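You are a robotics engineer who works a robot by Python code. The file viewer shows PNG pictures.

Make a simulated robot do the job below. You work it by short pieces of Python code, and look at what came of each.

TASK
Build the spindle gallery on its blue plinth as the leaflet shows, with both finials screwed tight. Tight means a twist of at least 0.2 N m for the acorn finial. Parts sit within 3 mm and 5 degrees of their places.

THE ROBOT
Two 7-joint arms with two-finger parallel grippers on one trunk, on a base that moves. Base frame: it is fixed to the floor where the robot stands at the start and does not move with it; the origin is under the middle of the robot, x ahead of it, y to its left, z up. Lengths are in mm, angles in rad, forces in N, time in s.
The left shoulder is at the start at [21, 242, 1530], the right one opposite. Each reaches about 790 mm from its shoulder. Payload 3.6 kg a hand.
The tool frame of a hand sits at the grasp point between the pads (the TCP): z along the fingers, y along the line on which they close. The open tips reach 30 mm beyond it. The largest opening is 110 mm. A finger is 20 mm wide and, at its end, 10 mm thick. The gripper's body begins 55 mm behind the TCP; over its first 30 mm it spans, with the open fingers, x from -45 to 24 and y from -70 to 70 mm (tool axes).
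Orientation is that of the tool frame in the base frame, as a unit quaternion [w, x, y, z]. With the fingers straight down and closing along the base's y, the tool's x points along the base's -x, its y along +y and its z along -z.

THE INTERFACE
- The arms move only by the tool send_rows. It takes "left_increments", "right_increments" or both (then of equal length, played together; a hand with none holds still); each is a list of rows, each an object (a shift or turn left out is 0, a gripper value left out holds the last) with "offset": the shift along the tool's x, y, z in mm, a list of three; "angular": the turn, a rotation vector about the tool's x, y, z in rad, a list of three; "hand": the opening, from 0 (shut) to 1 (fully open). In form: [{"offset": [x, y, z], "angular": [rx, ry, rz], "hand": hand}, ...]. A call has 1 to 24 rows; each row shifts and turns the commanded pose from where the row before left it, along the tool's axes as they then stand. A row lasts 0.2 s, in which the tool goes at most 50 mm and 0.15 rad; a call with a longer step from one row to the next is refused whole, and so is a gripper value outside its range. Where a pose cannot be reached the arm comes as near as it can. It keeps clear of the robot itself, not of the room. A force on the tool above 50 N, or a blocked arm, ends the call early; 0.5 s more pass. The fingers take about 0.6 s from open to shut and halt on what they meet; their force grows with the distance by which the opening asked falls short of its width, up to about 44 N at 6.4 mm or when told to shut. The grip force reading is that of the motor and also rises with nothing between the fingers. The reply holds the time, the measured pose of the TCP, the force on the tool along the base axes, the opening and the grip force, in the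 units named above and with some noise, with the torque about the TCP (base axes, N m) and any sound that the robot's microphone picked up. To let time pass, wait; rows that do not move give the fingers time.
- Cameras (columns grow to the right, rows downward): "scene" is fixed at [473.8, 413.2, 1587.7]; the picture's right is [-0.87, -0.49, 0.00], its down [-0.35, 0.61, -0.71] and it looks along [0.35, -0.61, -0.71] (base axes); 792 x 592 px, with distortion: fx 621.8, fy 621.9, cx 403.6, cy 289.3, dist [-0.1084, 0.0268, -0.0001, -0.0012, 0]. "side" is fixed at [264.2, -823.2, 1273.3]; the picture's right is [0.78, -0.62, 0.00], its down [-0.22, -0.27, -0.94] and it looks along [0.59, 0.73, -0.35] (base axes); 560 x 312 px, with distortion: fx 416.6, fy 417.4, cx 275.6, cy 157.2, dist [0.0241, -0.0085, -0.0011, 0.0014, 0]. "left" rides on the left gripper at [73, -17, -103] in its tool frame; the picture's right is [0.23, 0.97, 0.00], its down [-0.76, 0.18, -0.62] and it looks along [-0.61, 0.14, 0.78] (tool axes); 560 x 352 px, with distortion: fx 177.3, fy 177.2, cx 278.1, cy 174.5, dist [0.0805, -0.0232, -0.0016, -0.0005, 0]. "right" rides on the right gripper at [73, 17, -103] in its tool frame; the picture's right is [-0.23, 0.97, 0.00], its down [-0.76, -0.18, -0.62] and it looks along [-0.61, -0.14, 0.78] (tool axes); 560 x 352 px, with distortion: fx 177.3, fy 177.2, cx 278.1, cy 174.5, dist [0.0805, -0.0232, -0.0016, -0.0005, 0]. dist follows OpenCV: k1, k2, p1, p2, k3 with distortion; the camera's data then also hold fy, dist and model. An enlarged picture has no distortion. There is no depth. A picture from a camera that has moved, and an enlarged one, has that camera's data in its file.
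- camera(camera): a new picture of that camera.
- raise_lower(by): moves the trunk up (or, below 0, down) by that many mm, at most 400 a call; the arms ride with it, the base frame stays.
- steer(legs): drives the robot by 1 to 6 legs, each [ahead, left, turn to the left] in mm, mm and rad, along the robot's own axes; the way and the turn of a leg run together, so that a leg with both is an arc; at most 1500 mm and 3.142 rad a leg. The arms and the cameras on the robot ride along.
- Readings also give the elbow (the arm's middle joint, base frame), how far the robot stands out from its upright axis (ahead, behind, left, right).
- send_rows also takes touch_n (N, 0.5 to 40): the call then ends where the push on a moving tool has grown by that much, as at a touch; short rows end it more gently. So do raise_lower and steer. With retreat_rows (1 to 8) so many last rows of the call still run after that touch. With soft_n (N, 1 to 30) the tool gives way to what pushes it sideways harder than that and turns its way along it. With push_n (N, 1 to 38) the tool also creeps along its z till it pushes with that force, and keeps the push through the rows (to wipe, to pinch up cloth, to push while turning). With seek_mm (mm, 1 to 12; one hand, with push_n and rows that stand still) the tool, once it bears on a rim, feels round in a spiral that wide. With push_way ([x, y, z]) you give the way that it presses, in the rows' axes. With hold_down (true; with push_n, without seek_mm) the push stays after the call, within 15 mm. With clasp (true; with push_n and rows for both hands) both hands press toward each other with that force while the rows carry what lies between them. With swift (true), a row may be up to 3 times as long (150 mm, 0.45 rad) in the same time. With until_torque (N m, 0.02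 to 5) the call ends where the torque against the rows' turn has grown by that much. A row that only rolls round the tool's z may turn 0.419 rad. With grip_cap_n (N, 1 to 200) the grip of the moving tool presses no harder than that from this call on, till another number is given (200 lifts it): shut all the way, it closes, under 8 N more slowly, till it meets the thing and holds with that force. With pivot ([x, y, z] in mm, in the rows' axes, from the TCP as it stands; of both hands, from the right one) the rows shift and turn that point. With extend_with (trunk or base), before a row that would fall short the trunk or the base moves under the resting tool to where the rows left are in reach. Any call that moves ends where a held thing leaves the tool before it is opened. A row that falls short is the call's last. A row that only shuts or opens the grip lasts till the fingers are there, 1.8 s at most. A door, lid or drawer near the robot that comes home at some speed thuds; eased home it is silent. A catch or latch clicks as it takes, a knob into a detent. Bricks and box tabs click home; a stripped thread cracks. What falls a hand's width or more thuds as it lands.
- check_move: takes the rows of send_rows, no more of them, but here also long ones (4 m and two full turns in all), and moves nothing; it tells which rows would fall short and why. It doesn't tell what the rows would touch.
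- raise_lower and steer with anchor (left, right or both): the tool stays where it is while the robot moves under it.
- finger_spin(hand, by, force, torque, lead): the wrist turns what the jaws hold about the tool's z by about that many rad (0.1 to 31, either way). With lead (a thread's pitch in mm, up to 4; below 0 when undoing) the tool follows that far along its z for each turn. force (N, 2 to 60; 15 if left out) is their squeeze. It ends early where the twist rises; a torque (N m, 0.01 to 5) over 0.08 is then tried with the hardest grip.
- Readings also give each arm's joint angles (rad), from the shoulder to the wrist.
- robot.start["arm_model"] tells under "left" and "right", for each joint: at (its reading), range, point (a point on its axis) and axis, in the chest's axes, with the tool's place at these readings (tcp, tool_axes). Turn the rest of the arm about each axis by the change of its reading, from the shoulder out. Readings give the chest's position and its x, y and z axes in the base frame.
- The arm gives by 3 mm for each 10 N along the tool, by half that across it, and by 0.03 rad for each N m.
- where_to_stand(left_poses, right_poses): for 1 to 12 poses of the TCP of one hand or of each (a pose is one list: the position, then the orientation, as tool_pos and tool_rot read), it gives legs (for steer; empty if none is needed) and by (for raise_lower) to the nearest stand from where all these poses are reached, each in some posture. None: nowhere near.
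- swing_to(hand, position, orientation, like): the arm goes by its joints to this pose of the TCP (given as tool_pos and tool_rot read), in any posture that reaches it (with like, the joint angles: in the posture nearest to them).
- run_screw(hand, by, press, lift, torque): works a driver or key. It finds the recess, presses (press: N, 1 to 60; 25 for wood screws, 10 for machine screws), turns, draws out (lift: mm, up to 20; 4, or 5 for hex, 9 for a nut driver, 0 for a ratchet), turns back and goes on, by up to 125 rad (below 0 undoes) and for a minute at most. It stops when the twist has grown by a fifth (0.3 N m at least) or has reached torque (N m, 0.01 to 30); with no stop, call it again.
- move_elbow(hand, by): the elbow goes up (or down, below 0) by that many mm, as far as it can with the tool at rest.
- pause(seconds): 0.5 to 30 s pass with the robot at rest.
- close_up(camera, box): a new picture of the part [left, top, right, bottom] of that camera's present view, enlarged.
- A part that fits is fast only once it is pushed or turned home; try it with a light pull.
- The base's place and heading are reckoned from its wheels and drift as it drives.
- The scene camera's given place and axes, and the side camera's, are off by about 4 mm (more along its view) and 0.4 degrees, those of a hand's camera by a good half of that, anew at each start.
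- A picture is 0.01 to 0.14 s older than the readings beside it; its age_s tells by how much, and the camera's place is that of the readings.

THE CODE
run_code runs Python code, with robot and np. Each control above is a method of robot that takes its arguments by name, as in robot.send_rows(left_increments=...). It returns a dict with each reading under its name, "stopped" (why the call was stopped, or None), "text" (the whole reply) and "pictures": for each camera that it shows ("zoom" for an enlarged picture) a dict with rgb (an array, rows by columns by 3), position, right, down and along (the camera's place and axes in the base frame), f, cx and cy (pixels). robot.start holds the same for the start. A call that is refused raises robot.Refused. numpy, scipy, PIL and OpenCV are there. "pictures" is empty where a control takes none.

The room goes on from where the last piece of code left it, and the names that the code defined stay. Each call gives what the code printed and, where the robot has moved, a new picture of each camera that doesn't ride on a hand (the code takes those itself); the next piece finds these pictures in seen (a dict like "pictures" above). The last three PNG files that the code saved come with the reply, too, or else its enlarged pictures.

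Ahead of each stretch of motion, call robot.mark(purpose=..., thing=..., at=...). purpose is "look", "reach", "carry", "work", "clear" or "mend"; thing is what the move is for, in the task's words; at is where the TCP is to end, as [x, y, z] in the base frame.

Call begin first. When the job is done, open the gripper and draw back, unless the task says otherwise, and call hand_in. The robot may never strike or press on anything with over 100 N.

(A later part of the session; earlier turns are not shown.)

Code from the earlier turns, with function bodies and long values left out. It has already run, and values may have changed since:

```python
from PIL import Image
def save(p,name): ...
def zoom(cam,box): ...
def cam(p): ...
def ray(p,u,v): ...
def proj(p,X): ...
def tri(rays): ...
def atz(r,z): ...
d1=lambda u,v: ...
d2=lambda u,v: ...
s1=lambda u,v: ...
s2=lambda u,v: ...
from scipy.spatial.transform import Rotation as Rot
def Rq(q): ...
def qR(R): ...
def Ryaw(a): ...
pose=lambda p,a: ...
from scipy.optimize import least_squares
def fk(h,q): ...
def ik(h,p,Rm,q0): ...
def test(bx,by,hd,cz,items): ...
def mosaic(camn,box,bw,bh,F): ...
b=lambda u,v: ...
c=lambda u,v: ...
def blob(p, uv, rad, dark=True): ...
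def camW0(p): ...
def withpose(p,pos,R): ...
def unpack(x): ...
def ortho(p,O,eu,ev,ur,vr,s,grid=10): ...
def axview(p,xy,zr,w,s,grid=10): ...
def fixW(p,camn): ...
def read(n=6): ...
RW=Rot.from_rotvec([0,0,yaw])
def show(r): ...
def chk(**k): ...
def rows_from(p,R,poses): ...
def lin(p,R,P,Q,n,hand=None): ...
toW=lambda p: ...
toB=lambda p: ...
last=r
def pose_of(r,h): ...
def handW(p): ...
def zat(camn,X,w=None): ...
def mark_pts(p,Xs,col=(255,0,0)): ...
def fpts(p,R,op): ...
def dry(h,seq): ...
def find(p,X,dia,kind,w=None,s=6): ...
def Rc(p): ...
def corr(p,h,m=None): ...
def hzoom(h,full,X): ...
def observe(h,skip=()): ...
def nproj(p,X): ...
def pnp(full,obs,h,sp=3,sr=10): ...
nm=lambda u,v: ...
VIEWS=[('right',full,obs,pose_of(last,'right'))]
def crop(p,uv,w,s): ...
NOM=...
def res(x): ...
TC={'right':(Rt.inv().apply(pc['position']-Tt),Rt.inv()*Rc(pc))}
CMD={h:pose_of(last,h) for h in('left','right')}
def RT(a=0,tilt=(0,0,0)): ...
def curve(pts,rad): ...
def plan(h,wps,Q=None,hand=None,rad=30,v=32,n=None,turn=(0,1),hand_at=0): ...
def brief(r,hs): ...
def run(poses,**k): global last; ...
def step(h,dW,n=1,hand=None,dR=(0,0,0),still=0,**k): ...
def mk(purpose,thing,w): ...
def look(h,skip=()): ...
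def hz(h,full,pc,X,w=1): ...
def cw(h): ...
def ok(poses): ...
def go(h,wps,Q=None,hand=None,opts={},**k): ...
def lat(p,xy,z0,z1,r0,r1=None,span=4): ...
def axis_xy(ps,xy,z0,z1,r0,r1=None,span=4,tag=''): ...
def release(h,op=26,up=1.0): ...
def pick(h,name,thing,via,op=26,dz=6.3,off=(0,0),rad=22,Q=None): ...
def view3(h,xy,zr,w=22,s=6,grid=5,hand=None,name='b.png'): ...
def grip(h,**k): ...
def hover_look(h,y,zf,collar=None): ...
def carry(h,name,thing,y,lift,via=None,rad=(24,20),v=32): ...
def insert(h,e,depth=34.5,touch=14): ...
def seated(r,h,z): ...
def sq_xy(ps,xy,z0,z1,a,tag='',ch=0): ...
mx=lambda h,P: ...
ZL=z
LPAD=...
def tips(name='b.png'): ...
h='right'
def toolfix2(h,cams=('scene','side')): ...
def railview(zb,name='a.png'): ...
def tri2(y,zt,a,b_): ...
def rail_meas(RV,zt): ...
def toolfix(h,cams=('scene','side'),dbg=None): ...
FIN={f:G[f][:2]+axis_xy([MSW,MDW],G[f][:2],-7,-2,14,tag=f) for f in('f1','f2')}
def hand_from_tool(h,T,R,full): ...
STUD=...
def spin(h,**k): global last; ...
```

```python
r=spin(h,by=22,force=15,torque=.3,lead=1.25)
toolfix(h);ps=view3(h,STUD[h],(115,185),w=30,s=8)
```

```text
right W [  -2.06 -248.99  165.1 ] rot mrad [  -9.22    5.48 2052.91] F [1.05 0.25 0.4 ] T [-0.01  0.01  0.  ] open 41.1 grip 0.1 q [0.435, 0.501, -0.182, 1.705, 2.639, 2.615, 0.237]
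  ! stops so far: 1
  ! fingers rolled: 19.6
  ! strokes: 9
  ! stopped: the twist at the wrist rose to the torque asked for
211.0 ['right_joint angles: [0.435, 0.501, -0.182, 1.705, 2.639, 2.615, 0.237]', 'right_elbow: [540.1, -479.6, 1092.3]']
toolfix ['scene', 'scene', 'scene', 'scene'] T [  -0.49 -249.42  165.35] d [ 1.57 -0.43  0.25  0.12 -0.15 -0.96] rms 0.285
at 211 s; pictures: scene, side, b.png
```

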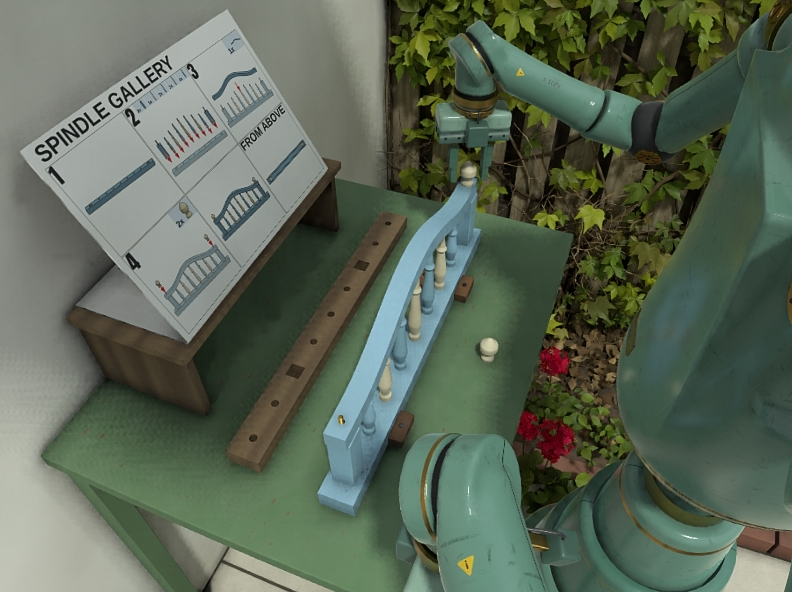

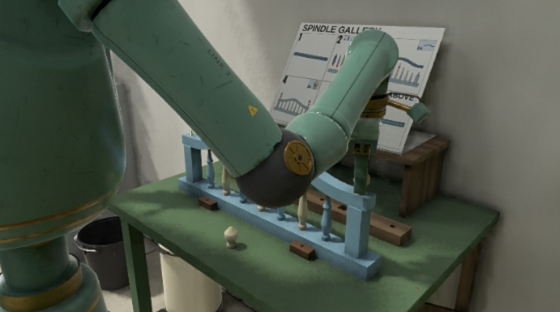

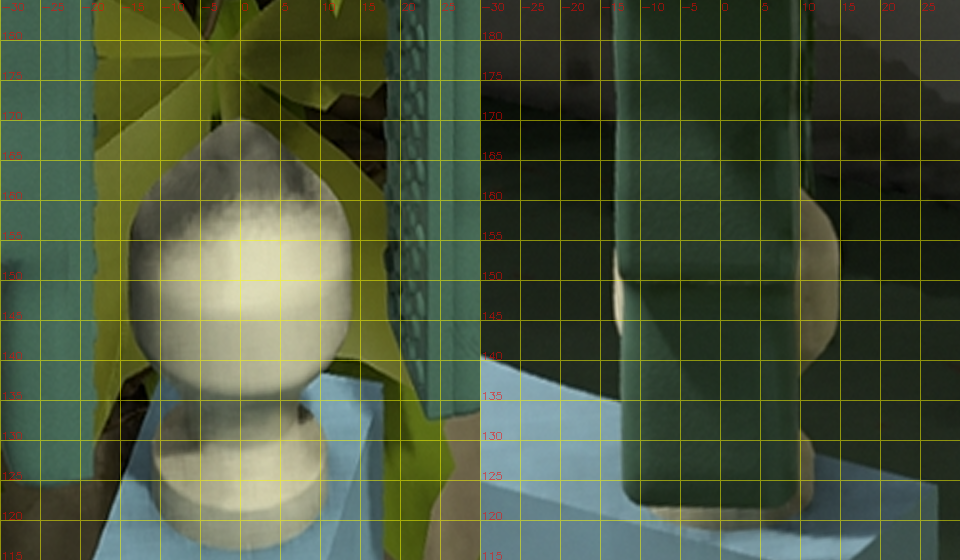

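```python
v=max([v for v in VIEWS if v[0]=='left'],key=lambda v:len(v[2]));pcl=pnp(v[1],v[2],'left')
Rtc=(Rot.from_rotvec([0,0,-.0015])*RW.inv()*v[3][1]).inv()*Rc(pcl)
s=least_squares(lambda x:np.r_[np.concatenate([proj(withpose(ZL,x,Rtc),X)-uv for uv,X in LPAD]),(x-NOM['left'][0])/3],NOM['left'][0]);TC['left']=(s.x,Rtc);print(s.x,s.fun)
ps=[zat(c_,[*FIN['f1'],-5]) for c_ in('scene','side')];e=axis_xy(ps,FIN['f1'],-7,-2,14,tag='f1');assert np.linalg.norm(e)<1
tg=np.r_[FIN['f1'],10.];mk('reach','acorn finial',tg)
PR=plan('right',[cw('right')+[0,0,62],[20,-370,235]],rad=24,n=21)
PL=plan('left',[tg+[0,0,95],tg+[0,0,14]],RT(0,(-.003,0,0)),hand=46,rad=45,n=21)
print(mx('left',PL));assert ok({'left':PL,'right':PR})
r=run({'left':PL,'right':PR});h='left'
T,R=toolfix(h)
ps=view3(h,tg[:2],(-40,25),w=35,s=6)
def finview(h,T,R,xy,zb,name='a.png'):
    full=robot.camera(camera=h)['pictures'][h];pc=hand_from_tool(h,T,R,full);zh=hz(h,cam(full),pc,[xy[0],xy[1],zb+25],1.5)
    Image.fromarray(mark_pts(zh,[[xy[0],xy[1],zb+46]]+[[xy[0]+14*np.cos(a),xy[1]+14*np.sin(a),zb+29] for a in np.arange(0,6.28,.4)]+[[xy[0]+11*np.cos(a),xy[1]+11*np.sin(a),zb] for a in np.arange(1.6,4.8,.4)])).save(name)
finview(h,T,R,tg,-30)
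```

```text
pnp ['h1', 'sL', 'rL', 'rR', 'c1-1', 'c-11', 'c-1-1'] [ 0.26  3.32  2.27  2.65 -2.78 -4.28] rms px 0.39
[  73.2   -15.68 -103.64] [-0.93  1.   -0.07 -0.27  1.15 -0.8   0.07  0.44 -0.35]
f1 offs [(np.float64(-0.1), 16.3), (np.float64(0.0), 4.8)] xy [0.09 0.1 ] res [0. 0.]
(np.float64(34.94294325867534), np.float64(0.00021412374473598998))
left W [-115.4   -28.39   23.5 ] rot mrad [ 3.85 -2.28  3.79] F [-0.3  -0.66  0.2 ] T [-0.01  0.04  0.01] open 45.3 grip 0.0 q [0.656, -0.225, -1.326, 1.077, 1.087, -1.777, 1.801]
right W [  19.53 -372.28  235.3 ] rot mrad [  -9.22    5.48 2052.91] F [-0.17  0.93 -0.2 ] T [-0.02 -0.07  0.02] open 41.1 grip 0.0 q [0.623, 0.724, -0.117, 1.48, 2.763, 2.66, -0.012]
  ! left joints allow a turn about the tool's z of: [4.887, -0.175]
  ! right joints allow a turn about the tool's z of: [3.142, -2.967]
  ! stops so far: 1
toolfix ['side', 'side', 'side'] T [-113.68  -28.81   23.64] d [ 1.71 -0.42  0.14  0.08  0.05 -3.57] rms 0.145
at 216 s; pictures: scene, side, b.png, a.png
```

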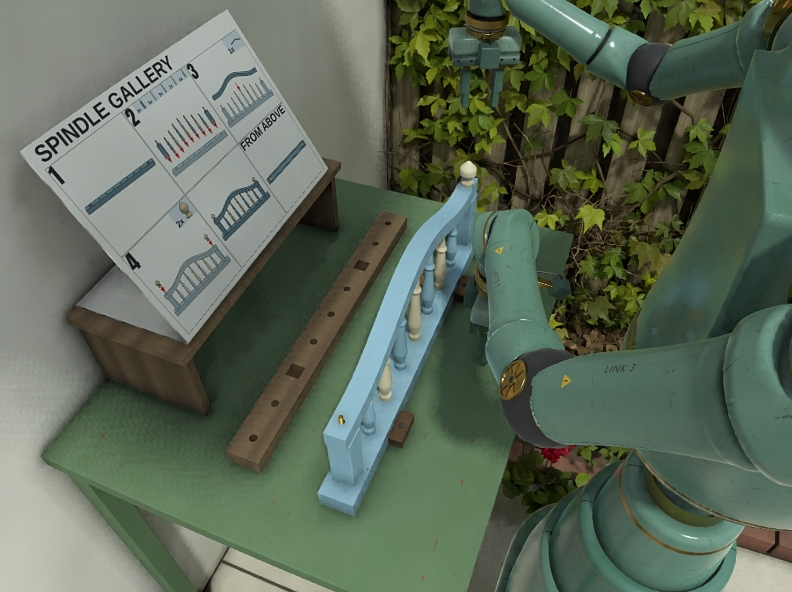

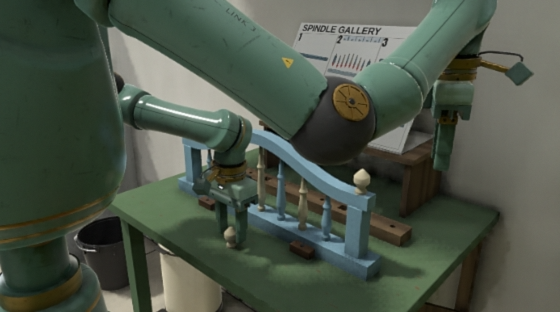

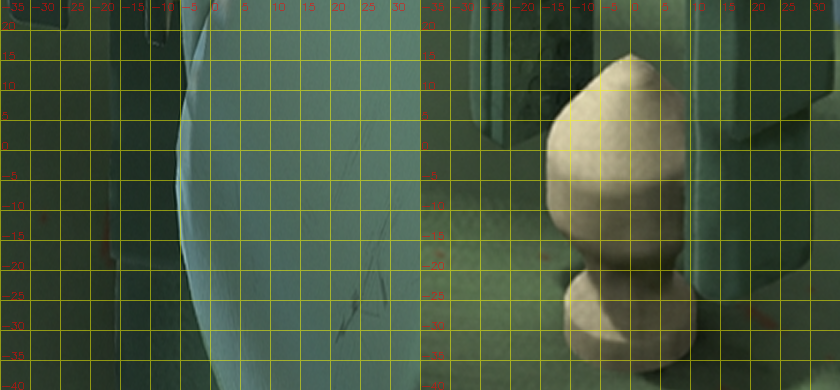

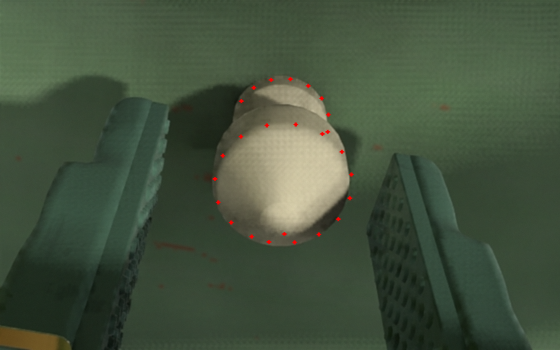

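```python
STUD['left']=np.array([0,249.9])+axis_xy([zat(c_,[0,250,130]) for c_ in('scene','side')],(0,249.9),129,133,3,tag='L')
P=plan(h,[cw(h)+[-.3,1.7,-13.4]]);P.append((P[-1][0],P[-1][1],0))
r=run({h:P});assert 24<r[h+'_opening']<29
T,R=toolfix(h);FB=T[2]+30;print(FB);finview(h,T,R,T,-30)
bias=cw(h)-T;S=np.r_[STUD[h],0]+bias*[1,0,0];mk('carry','acorn finial',S+[0,0,128+FB])
r=go(h,[cw(h)+[0,0,45],S+[-85,-25,192],S+[-6,-1,192],S+[0,0,142+FB]],rad=[35,42,9],v=36)
T,R=toolfix(h) or (toW(last['left_tool_pos']),None)
ps=view3(h,STUD[h],(120,195),w=30,s=8)
e=axis_xy(ps,STUD[h],142.5,146,11,tag='foot')
```

```text
L offs [(np.float64(0.0), 29.6), (np.float64(1.4), 0.4)] xy [-0. -0.] res [-0.]
left W [-114.65  -25.36   11.9 ] rot mrad [ 3.99 -0.29  1.79] F [-0.46  1.68  0.2 ] T [0.   0.01 0.  ] open 25.7 grip 43.9 q [0.648, -0.227, -1.333, 1.035, 1.061, -1.723, 1.763]
  ! left joints allow a turn about the tool's z of: [4.887, 0.0]
  ! stops so far: 1
toolfix ['side', 'side', 'side'] T [-113.44  -25.99   10.98] d [ 1.21 -0.62 -0.92 -0.04  0.03 -3.41] rms 0.22
40.9802706653864
left W [ -1.45 250.01 184.2 ] rot mrad [-0.14 -2.   -2.2 ] F [-0.54 -0.22 -0.4 ] T [-0.04  0.01 -0.02] open 25.7 grip 43.9 q [0.813, 0.518, -0.925, 1.782, 1.772, -2.32, 1.812]
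  ! left joints allow a turn about the tool's z of: [4.887, -1.222]
  ! stops so far: 1
toolfix ['side', 'side', 'side'] T [  0.03 249.04 183.45] d [ 1.48 -0.97 -0.75  0.06  0.03 -0.66] rms 0.095
foot offs [(np.float64(2.3), 0.6), (np.float64(0.24), 21.6)] xy [ 0.2  -0.14] res [-0.]
at 221 s; pictures: scene, side, a.png, b.png
```

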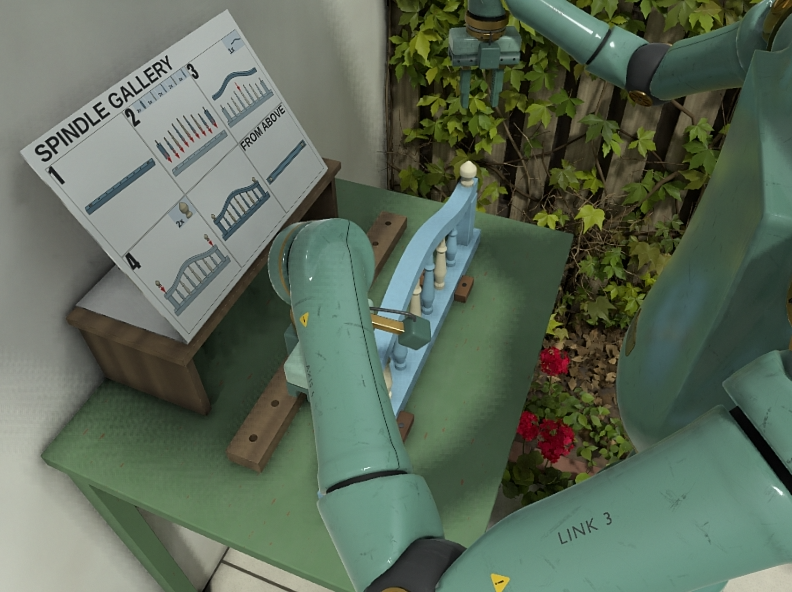

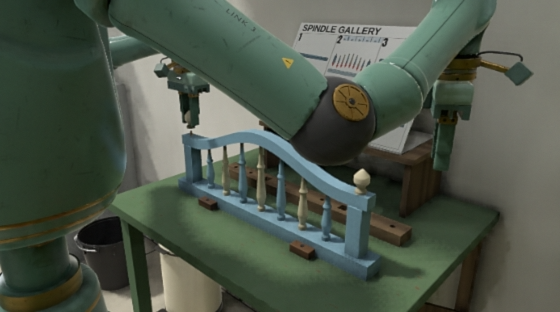

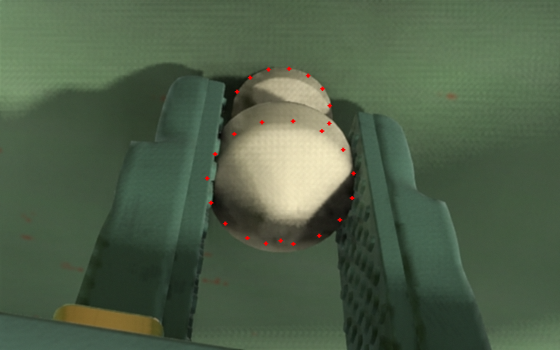

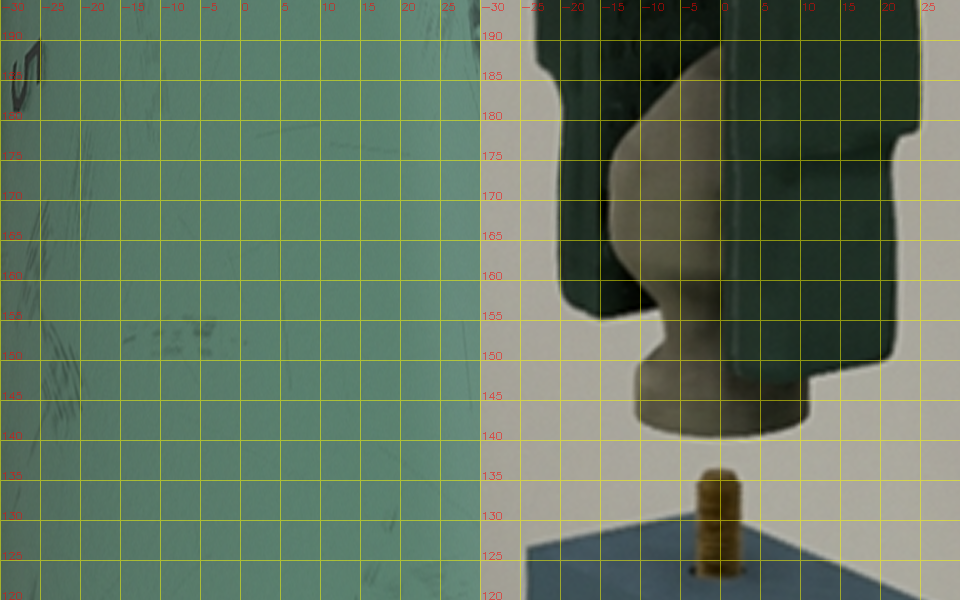

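```python
full=robot.camera(camera=h)['pictures'][h];pc=hand_from_tool(h,T,R,full);zh=hz(h,cam(full),pc,[0,255,130],1.1)
zd=zat('side',[0,250,130]);print(lat(zd,(0,249.9),128,133,3))
Image.fromarray(np.hstack([ortho(zh,[0,249.9,124],[0,-1,0],[1,0,0],(-28,22),(-22,22),10,2),ortho(zh,[0,249.9,143],[0,-1,0],[1,0,0],(-20,20),(-22,22),10,2),ortho(zd,[0,249.9,124],[0,-1,0],[1,0,0],(-28,10),(-22,22),10,2)])).save('a.png')
print(lat(zh,(0,249.9),143.5,147,11),lat(zh,(0,249.9),165,171,14))
```

```text
(np.float64(-0.09999999999999654), np.float64(14.334212902113055), array([ 0.82, -0.57]))
(np.float64(0.7600000000000042), np.float64(6.802399300486328), array([ 0.22, -0.98])) (np.float64(0.20000000000000373), np.float64(5.148421128518392), array([ 0.22, -0.98]))
at 221 s; pictures: a.png
```

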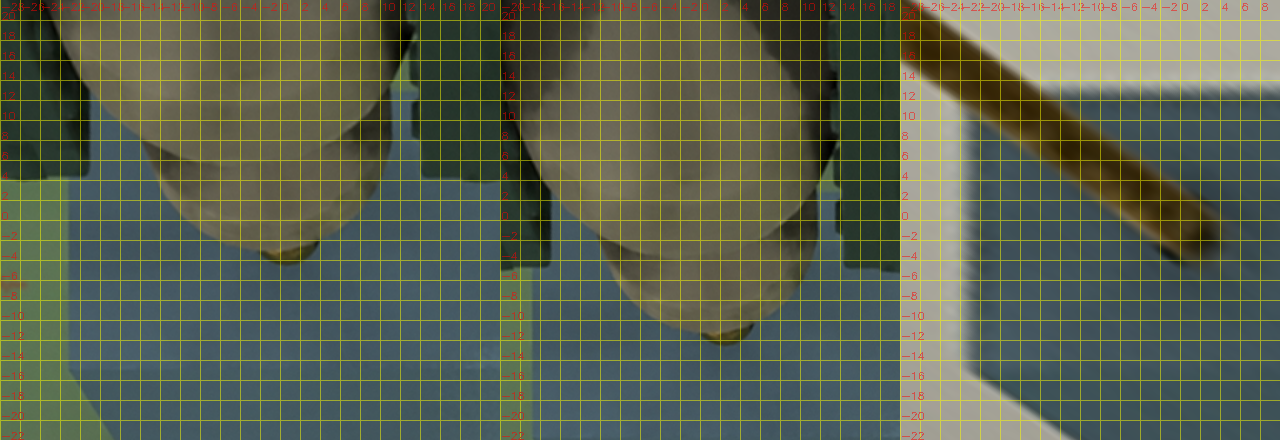

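```python
c0=cw(h);r=go(h,[c0+[-.2,0,-16]],n=7,opts=dict(touch_n=5))
T,R=toolfix(h);ps=view3(h,STUD[h],(115,185),w=30,s=6);print('base',T[2]-FB)
```

```text
left W [ -1.3  248.27 167.5 ] rot mrad [ 1.56 -6.13 -0.2 ] F [-0.4   0.06 -0.5 ] T [ 0.02 -0.06  0.  ] open 25.7 grip 44.2 q [0.763, 0.497, -0.897, 1.759, 1.703, -2.3, 1.763]
  ! left joints allow a turn about the tool's z of: [4.887, -1.222]
  ! stops so far: 1
toolfix ['side', 'side', 'side'] T [ -0.91 248.3  168.07] d [ 0.39  0.03  0.57  0.27  0.02 -2.6 ] rms 0.205
base 127.08622432500519
at 223 s; pictures: scene, side, b.png
```

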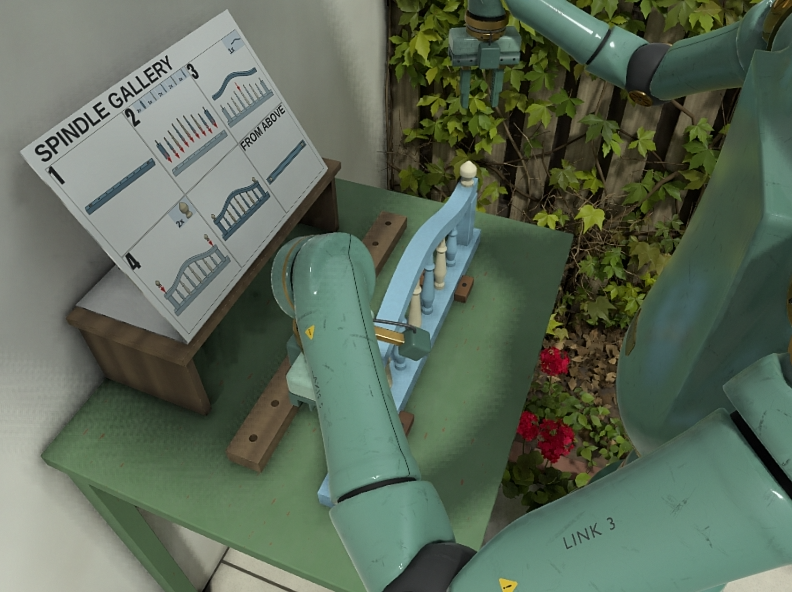

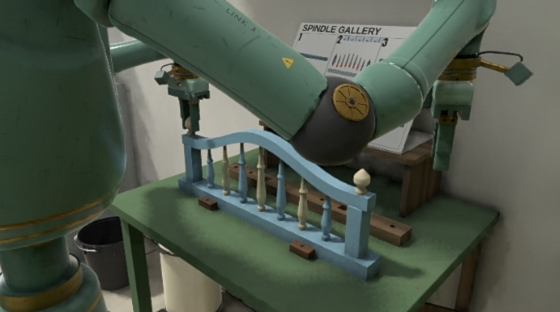

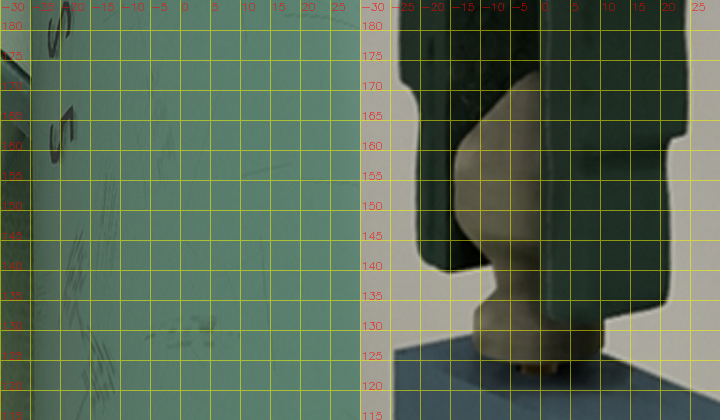

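```python
mk('work','acorn finial',[0,250,165])
r=step(h,[.5,.6,-.8],n=1)
r=spin(h,by=31,force=15,torque=.3,lead=1.)
toolfix(h);ps=view3(h,STUD[h],(115,185),w=30,s=8)
```

```text
left W [ -1.13 248.75 167.4 ] rot mrad [-0.14 -2.   -0.2 ] F [ 0.61 -0.69  0.6 ] T [-0.01  0.02 -0.04] open 25.7 grip 43.5 q [0.761, 0.499, -0.894, 1.759, 1.702, -2.297, 1.758]
  ! left joints allow a turn about the tool's z of: [4.887, -1.222]
  ! stops so far: 1
left W [ -1.29 249.08 163.5 ] rot mrad [    9.74    -3.2  -2237.01] F [ 1.29 -0.19  0.4 ] T [-0.01 -0.02  0.01] open 41.0 grip 0.0 q [1.19, 0.642, -1.497, 1.752, 1.731, -1.747, -0.564]
  ! stops so far: 1
  ! fingers rolled: 26.215
  ! strokes: 11
  ! stopped: the twist at the wrist rose to the torque asked for
289.5 ['left_joint angles: [1.19, 0.642, -1.497, 1.752, 1.731, -1.747, -0.564]', 'left_elbow: [547.0, 321.3, 1228.1]']
toolfix ['side', 'side', 'side', 'side'] T [  0.26 249.23 164.01] d [ 1.55  0.16  0.51  0.07  0.16 -0.46] rms 0.205
at 290 s; pictures: scene, side, b.png
```

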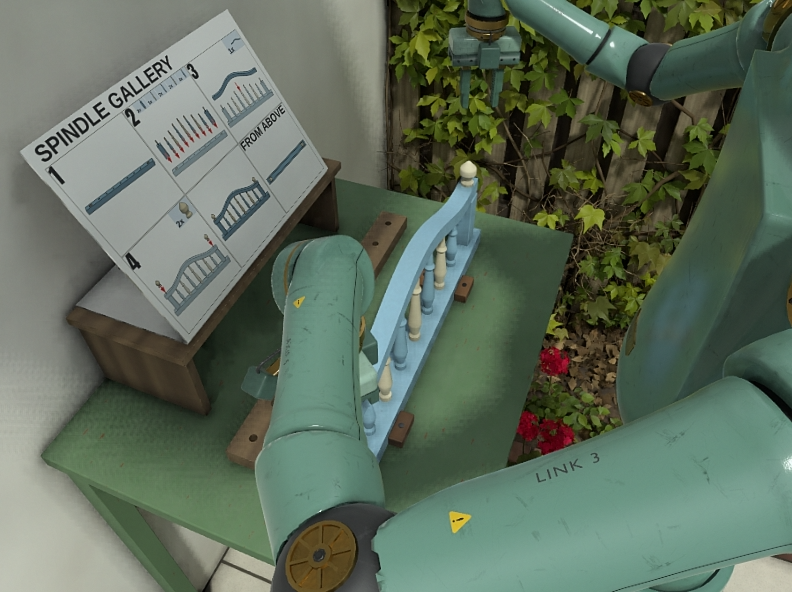

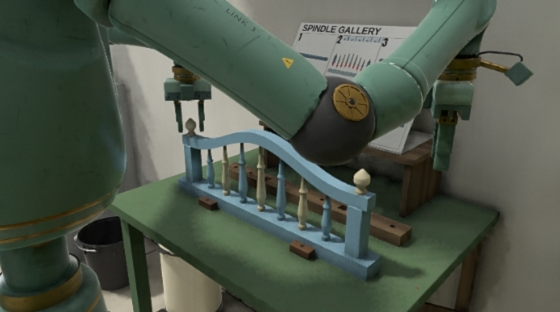

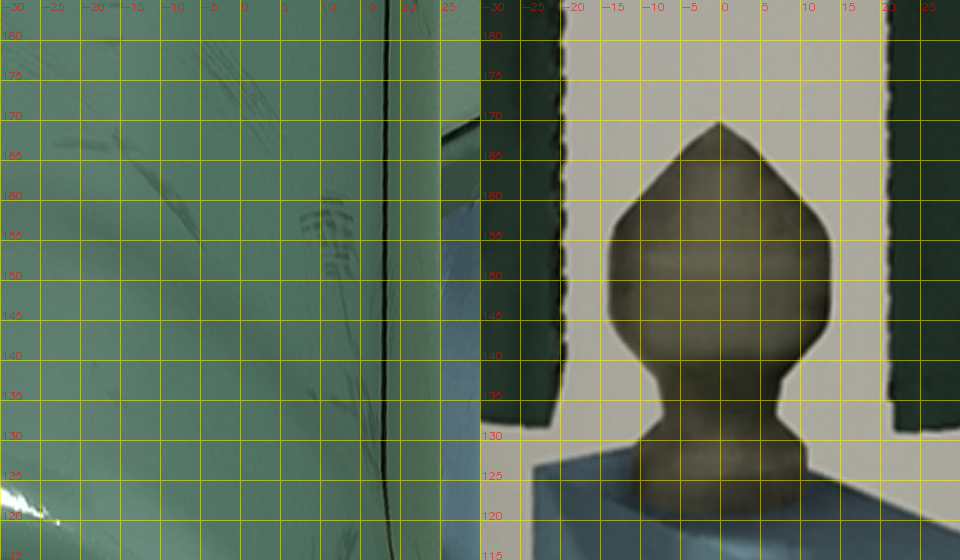

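```python
MD2=fixW(mosaic('side',[170,105,420,290],93,52,2500.),'side')
mk('clear','spindle gallery',[-170,420,200])
PL=plan('left',[cw('left')+[0,0,68],[-170,420,200]],RT(-1.2),hand=110,rad=26,n=16,turn=(.2,1),hand_at=.15)
PR=plan('right',[[-130,-400,200]],RT(1.5),hand=110,n=16)
print(mx('left',PL),mx('right',PR));assert ok({'left':PL,'right':PR})
r=run({'left':PL,'right':PR})
MS2=fixW(mosaic('scene',[215,140,530,525],130,97,3700.),'scene')
for y,zc in[(180,72.5),(120,85.5),(60,100),(0,106),(-60,100),(-120,85.5),(-180,72.5)]:
    axis_xy([MS2,MD2],(0,y),1,6,9,tag='foot %d'%y);print('   collar',np.round(lat(MD2,(0,y),zc-.5,zc+.5,8.7)[0],2))
for y in(249.9,-250.1): axis_xy([MS2,MD2],(0,y),147,152,14,tag='finial %d'%y)
save(MD2,'a.png');Image.fromarray(MS2['rgb']).resize((969,1170),Image.LANCZOS).save('b.png')
```

```text
(np.float64(27.8751220605349), np.float64(0.12089666812997155)) (np.float64(14.634959823519354), np.float64(0.051573412990309576))
left W [-170.44  420.8   200.4 ] rot mrad [    1.51    -8.63 -1200.53] F [ 0.03 -0.51 -0.2 ] T [-0.01  0.01 -0.02] open 109.8 grip 0.1 q [1.134, 1.471, -1.573, 2.423, 1.611, -1.536, 0.276]
right W [-129.89 -401.18  201.7 ] rot mrad [   0.32    4.39 1501.39] F [-0.41 -0.04  0.3 ] T [ 0.03 -0.    0.01] open 110.1 grip 0.0 q [-0.016, 0.707, 0.417, 1.934, 2.639, 2.833, 0.291]
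  ! left joints allow a turn about the tool's z of: [3.142, -2.618]
  ! right joints allow a turn about the tool's z of: [2.618, -3.491]
  ! stops so far: 1
foot 180 offs [(np.float64(-0.34), 9.1), (np.float64(0.04), 9.3)] xy [0.25 0.26] res [0. 0.]
   collar 0.14
foot 120 offs [(np.float64(-0.6), 12.7), (np.float64(-0.04), 7.3)] xy [0.41 0.56] res [0. 0.]
   collar 0.0
foot 60 offs [(np.float64(-0.5), 11.7), (np.float64(0.0), 9.0)] xy [0.37 0.42] res [0. 0.]
   collar 0.2
foot 0 offs [(np.float64(-0.6), 10.3), (np.float64(0.3), 6.1)] xy [0.58 0.16] res [ 0. -0.]
   collar 0.36
foot -60 offs [(np.float64(-0.86), 9.3), (np.float64(0.3), 7.2)] xy [0.8  0.32] res [0. 0.]
   collar 0.4
foot -120 offs [(np.float64(-0.3), 8.4), (np.float64(0.3), 5.9)] xy [ 0.34 -0.11] res [ 0. -0.]
   collar 0.3
foot -180 offs [(np.float64(0.36), 6.5), (np.float64(0.3), 6.7)] xy [-0.23 -0.53] res [-0. -0.]
   collar 0.3
finial 249 offs [(np.float64(-0.1), 14.8), (np.float64(-0.06), 26.0)] xy [0.03 0.15] res [0. 0.]
finial -250 offs [(np.float64(0.1), 12.2), (np.float64(0.44), 26.4)] xy [ 0.02 -0.5 ] res [-0. -0.]
at 293 s; pictures: scene, side, a.png, b.png
```

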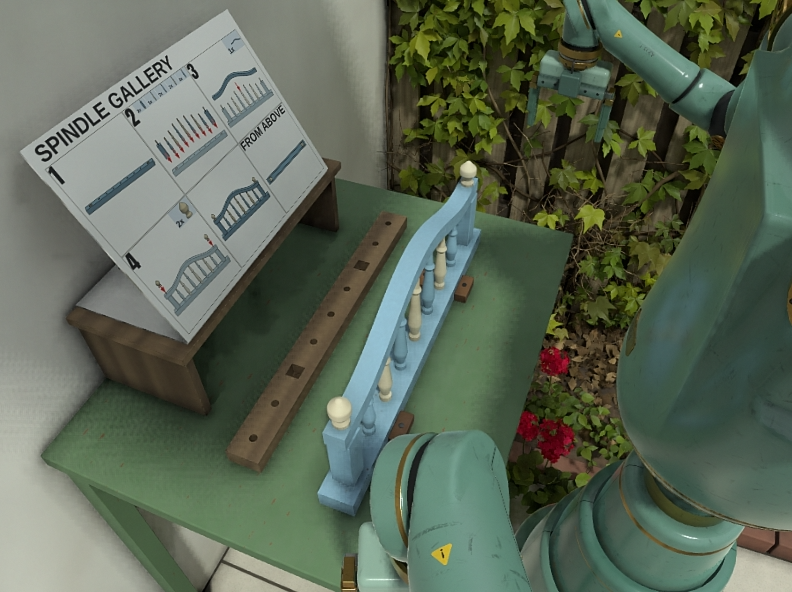

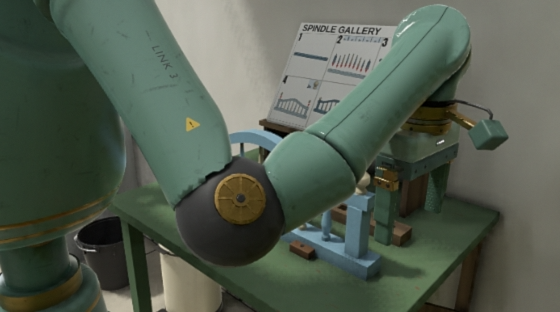

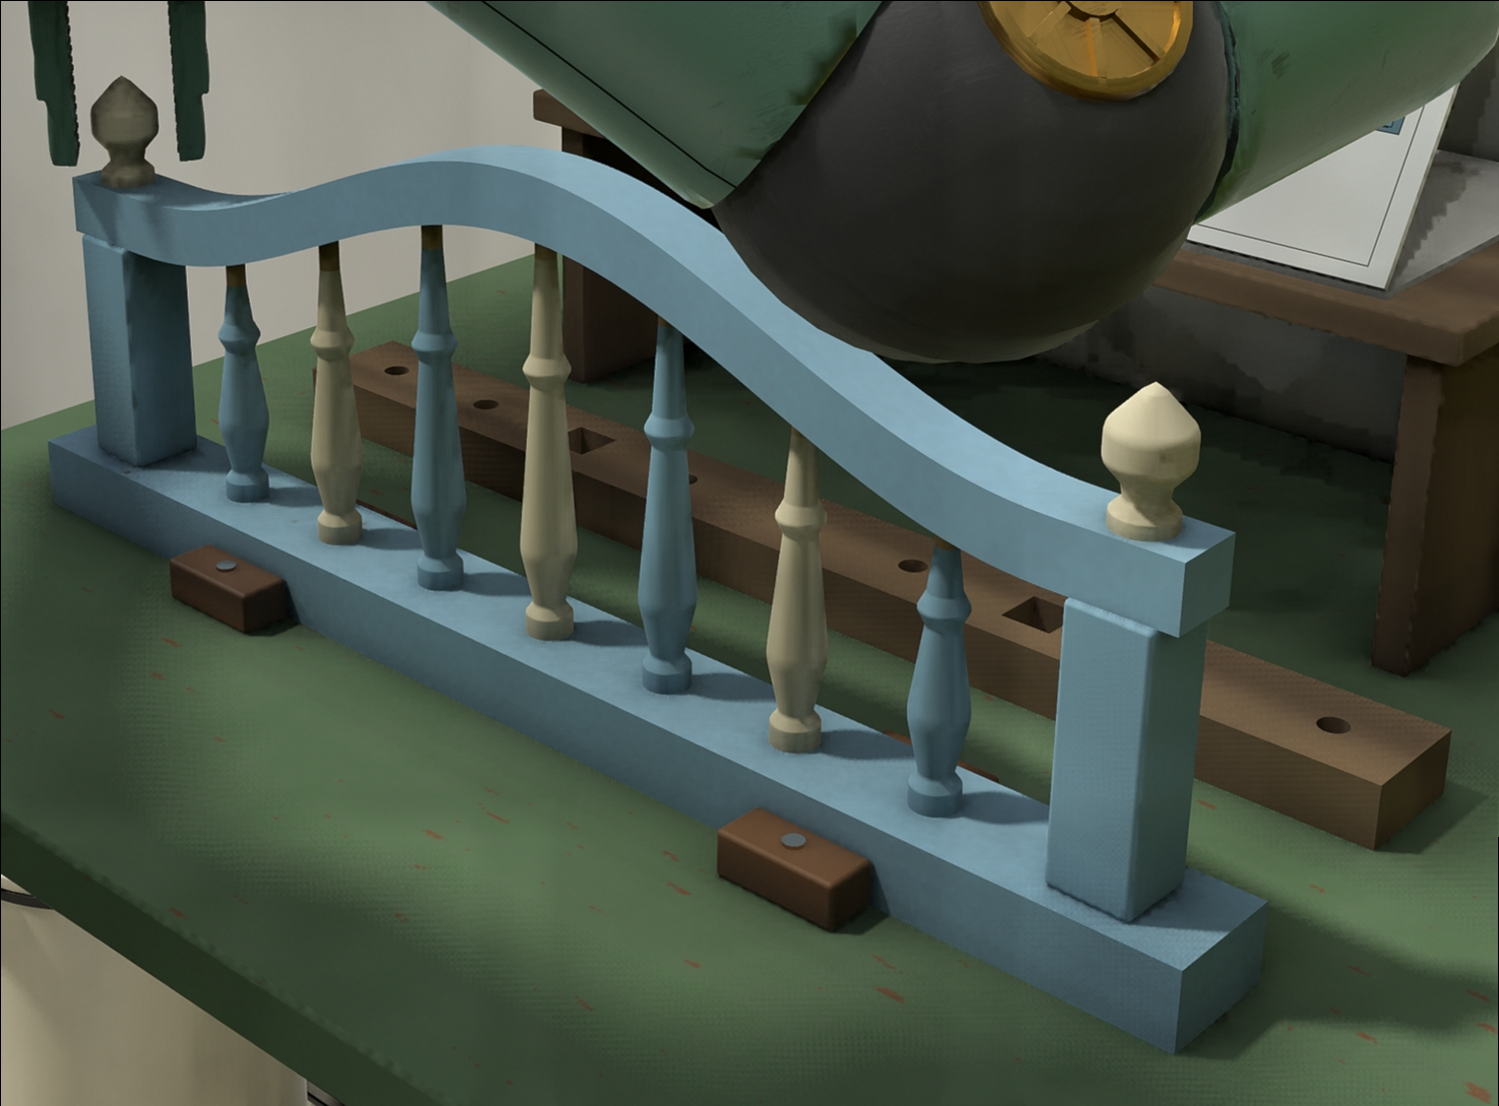

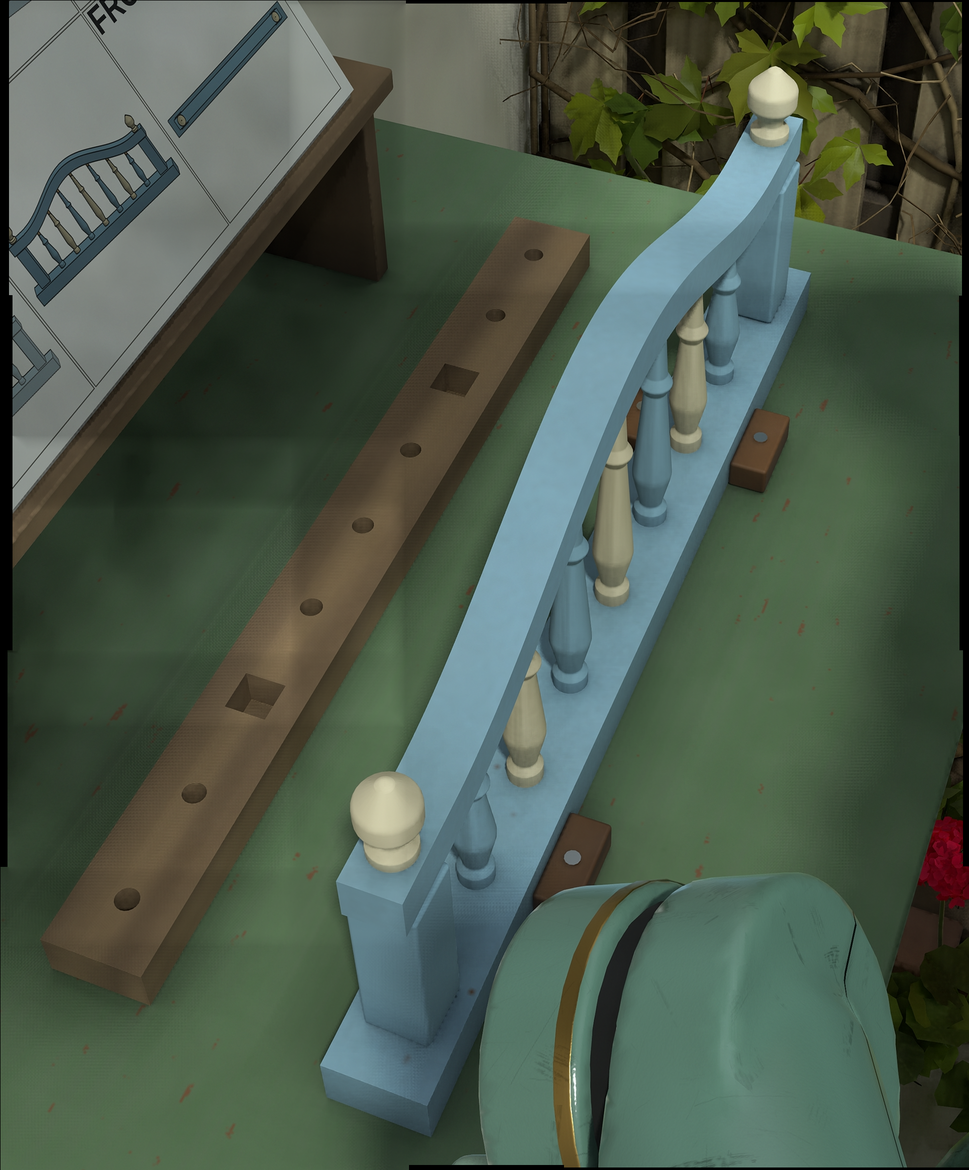

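Request:
hand_in()

```text
Handed in.
```

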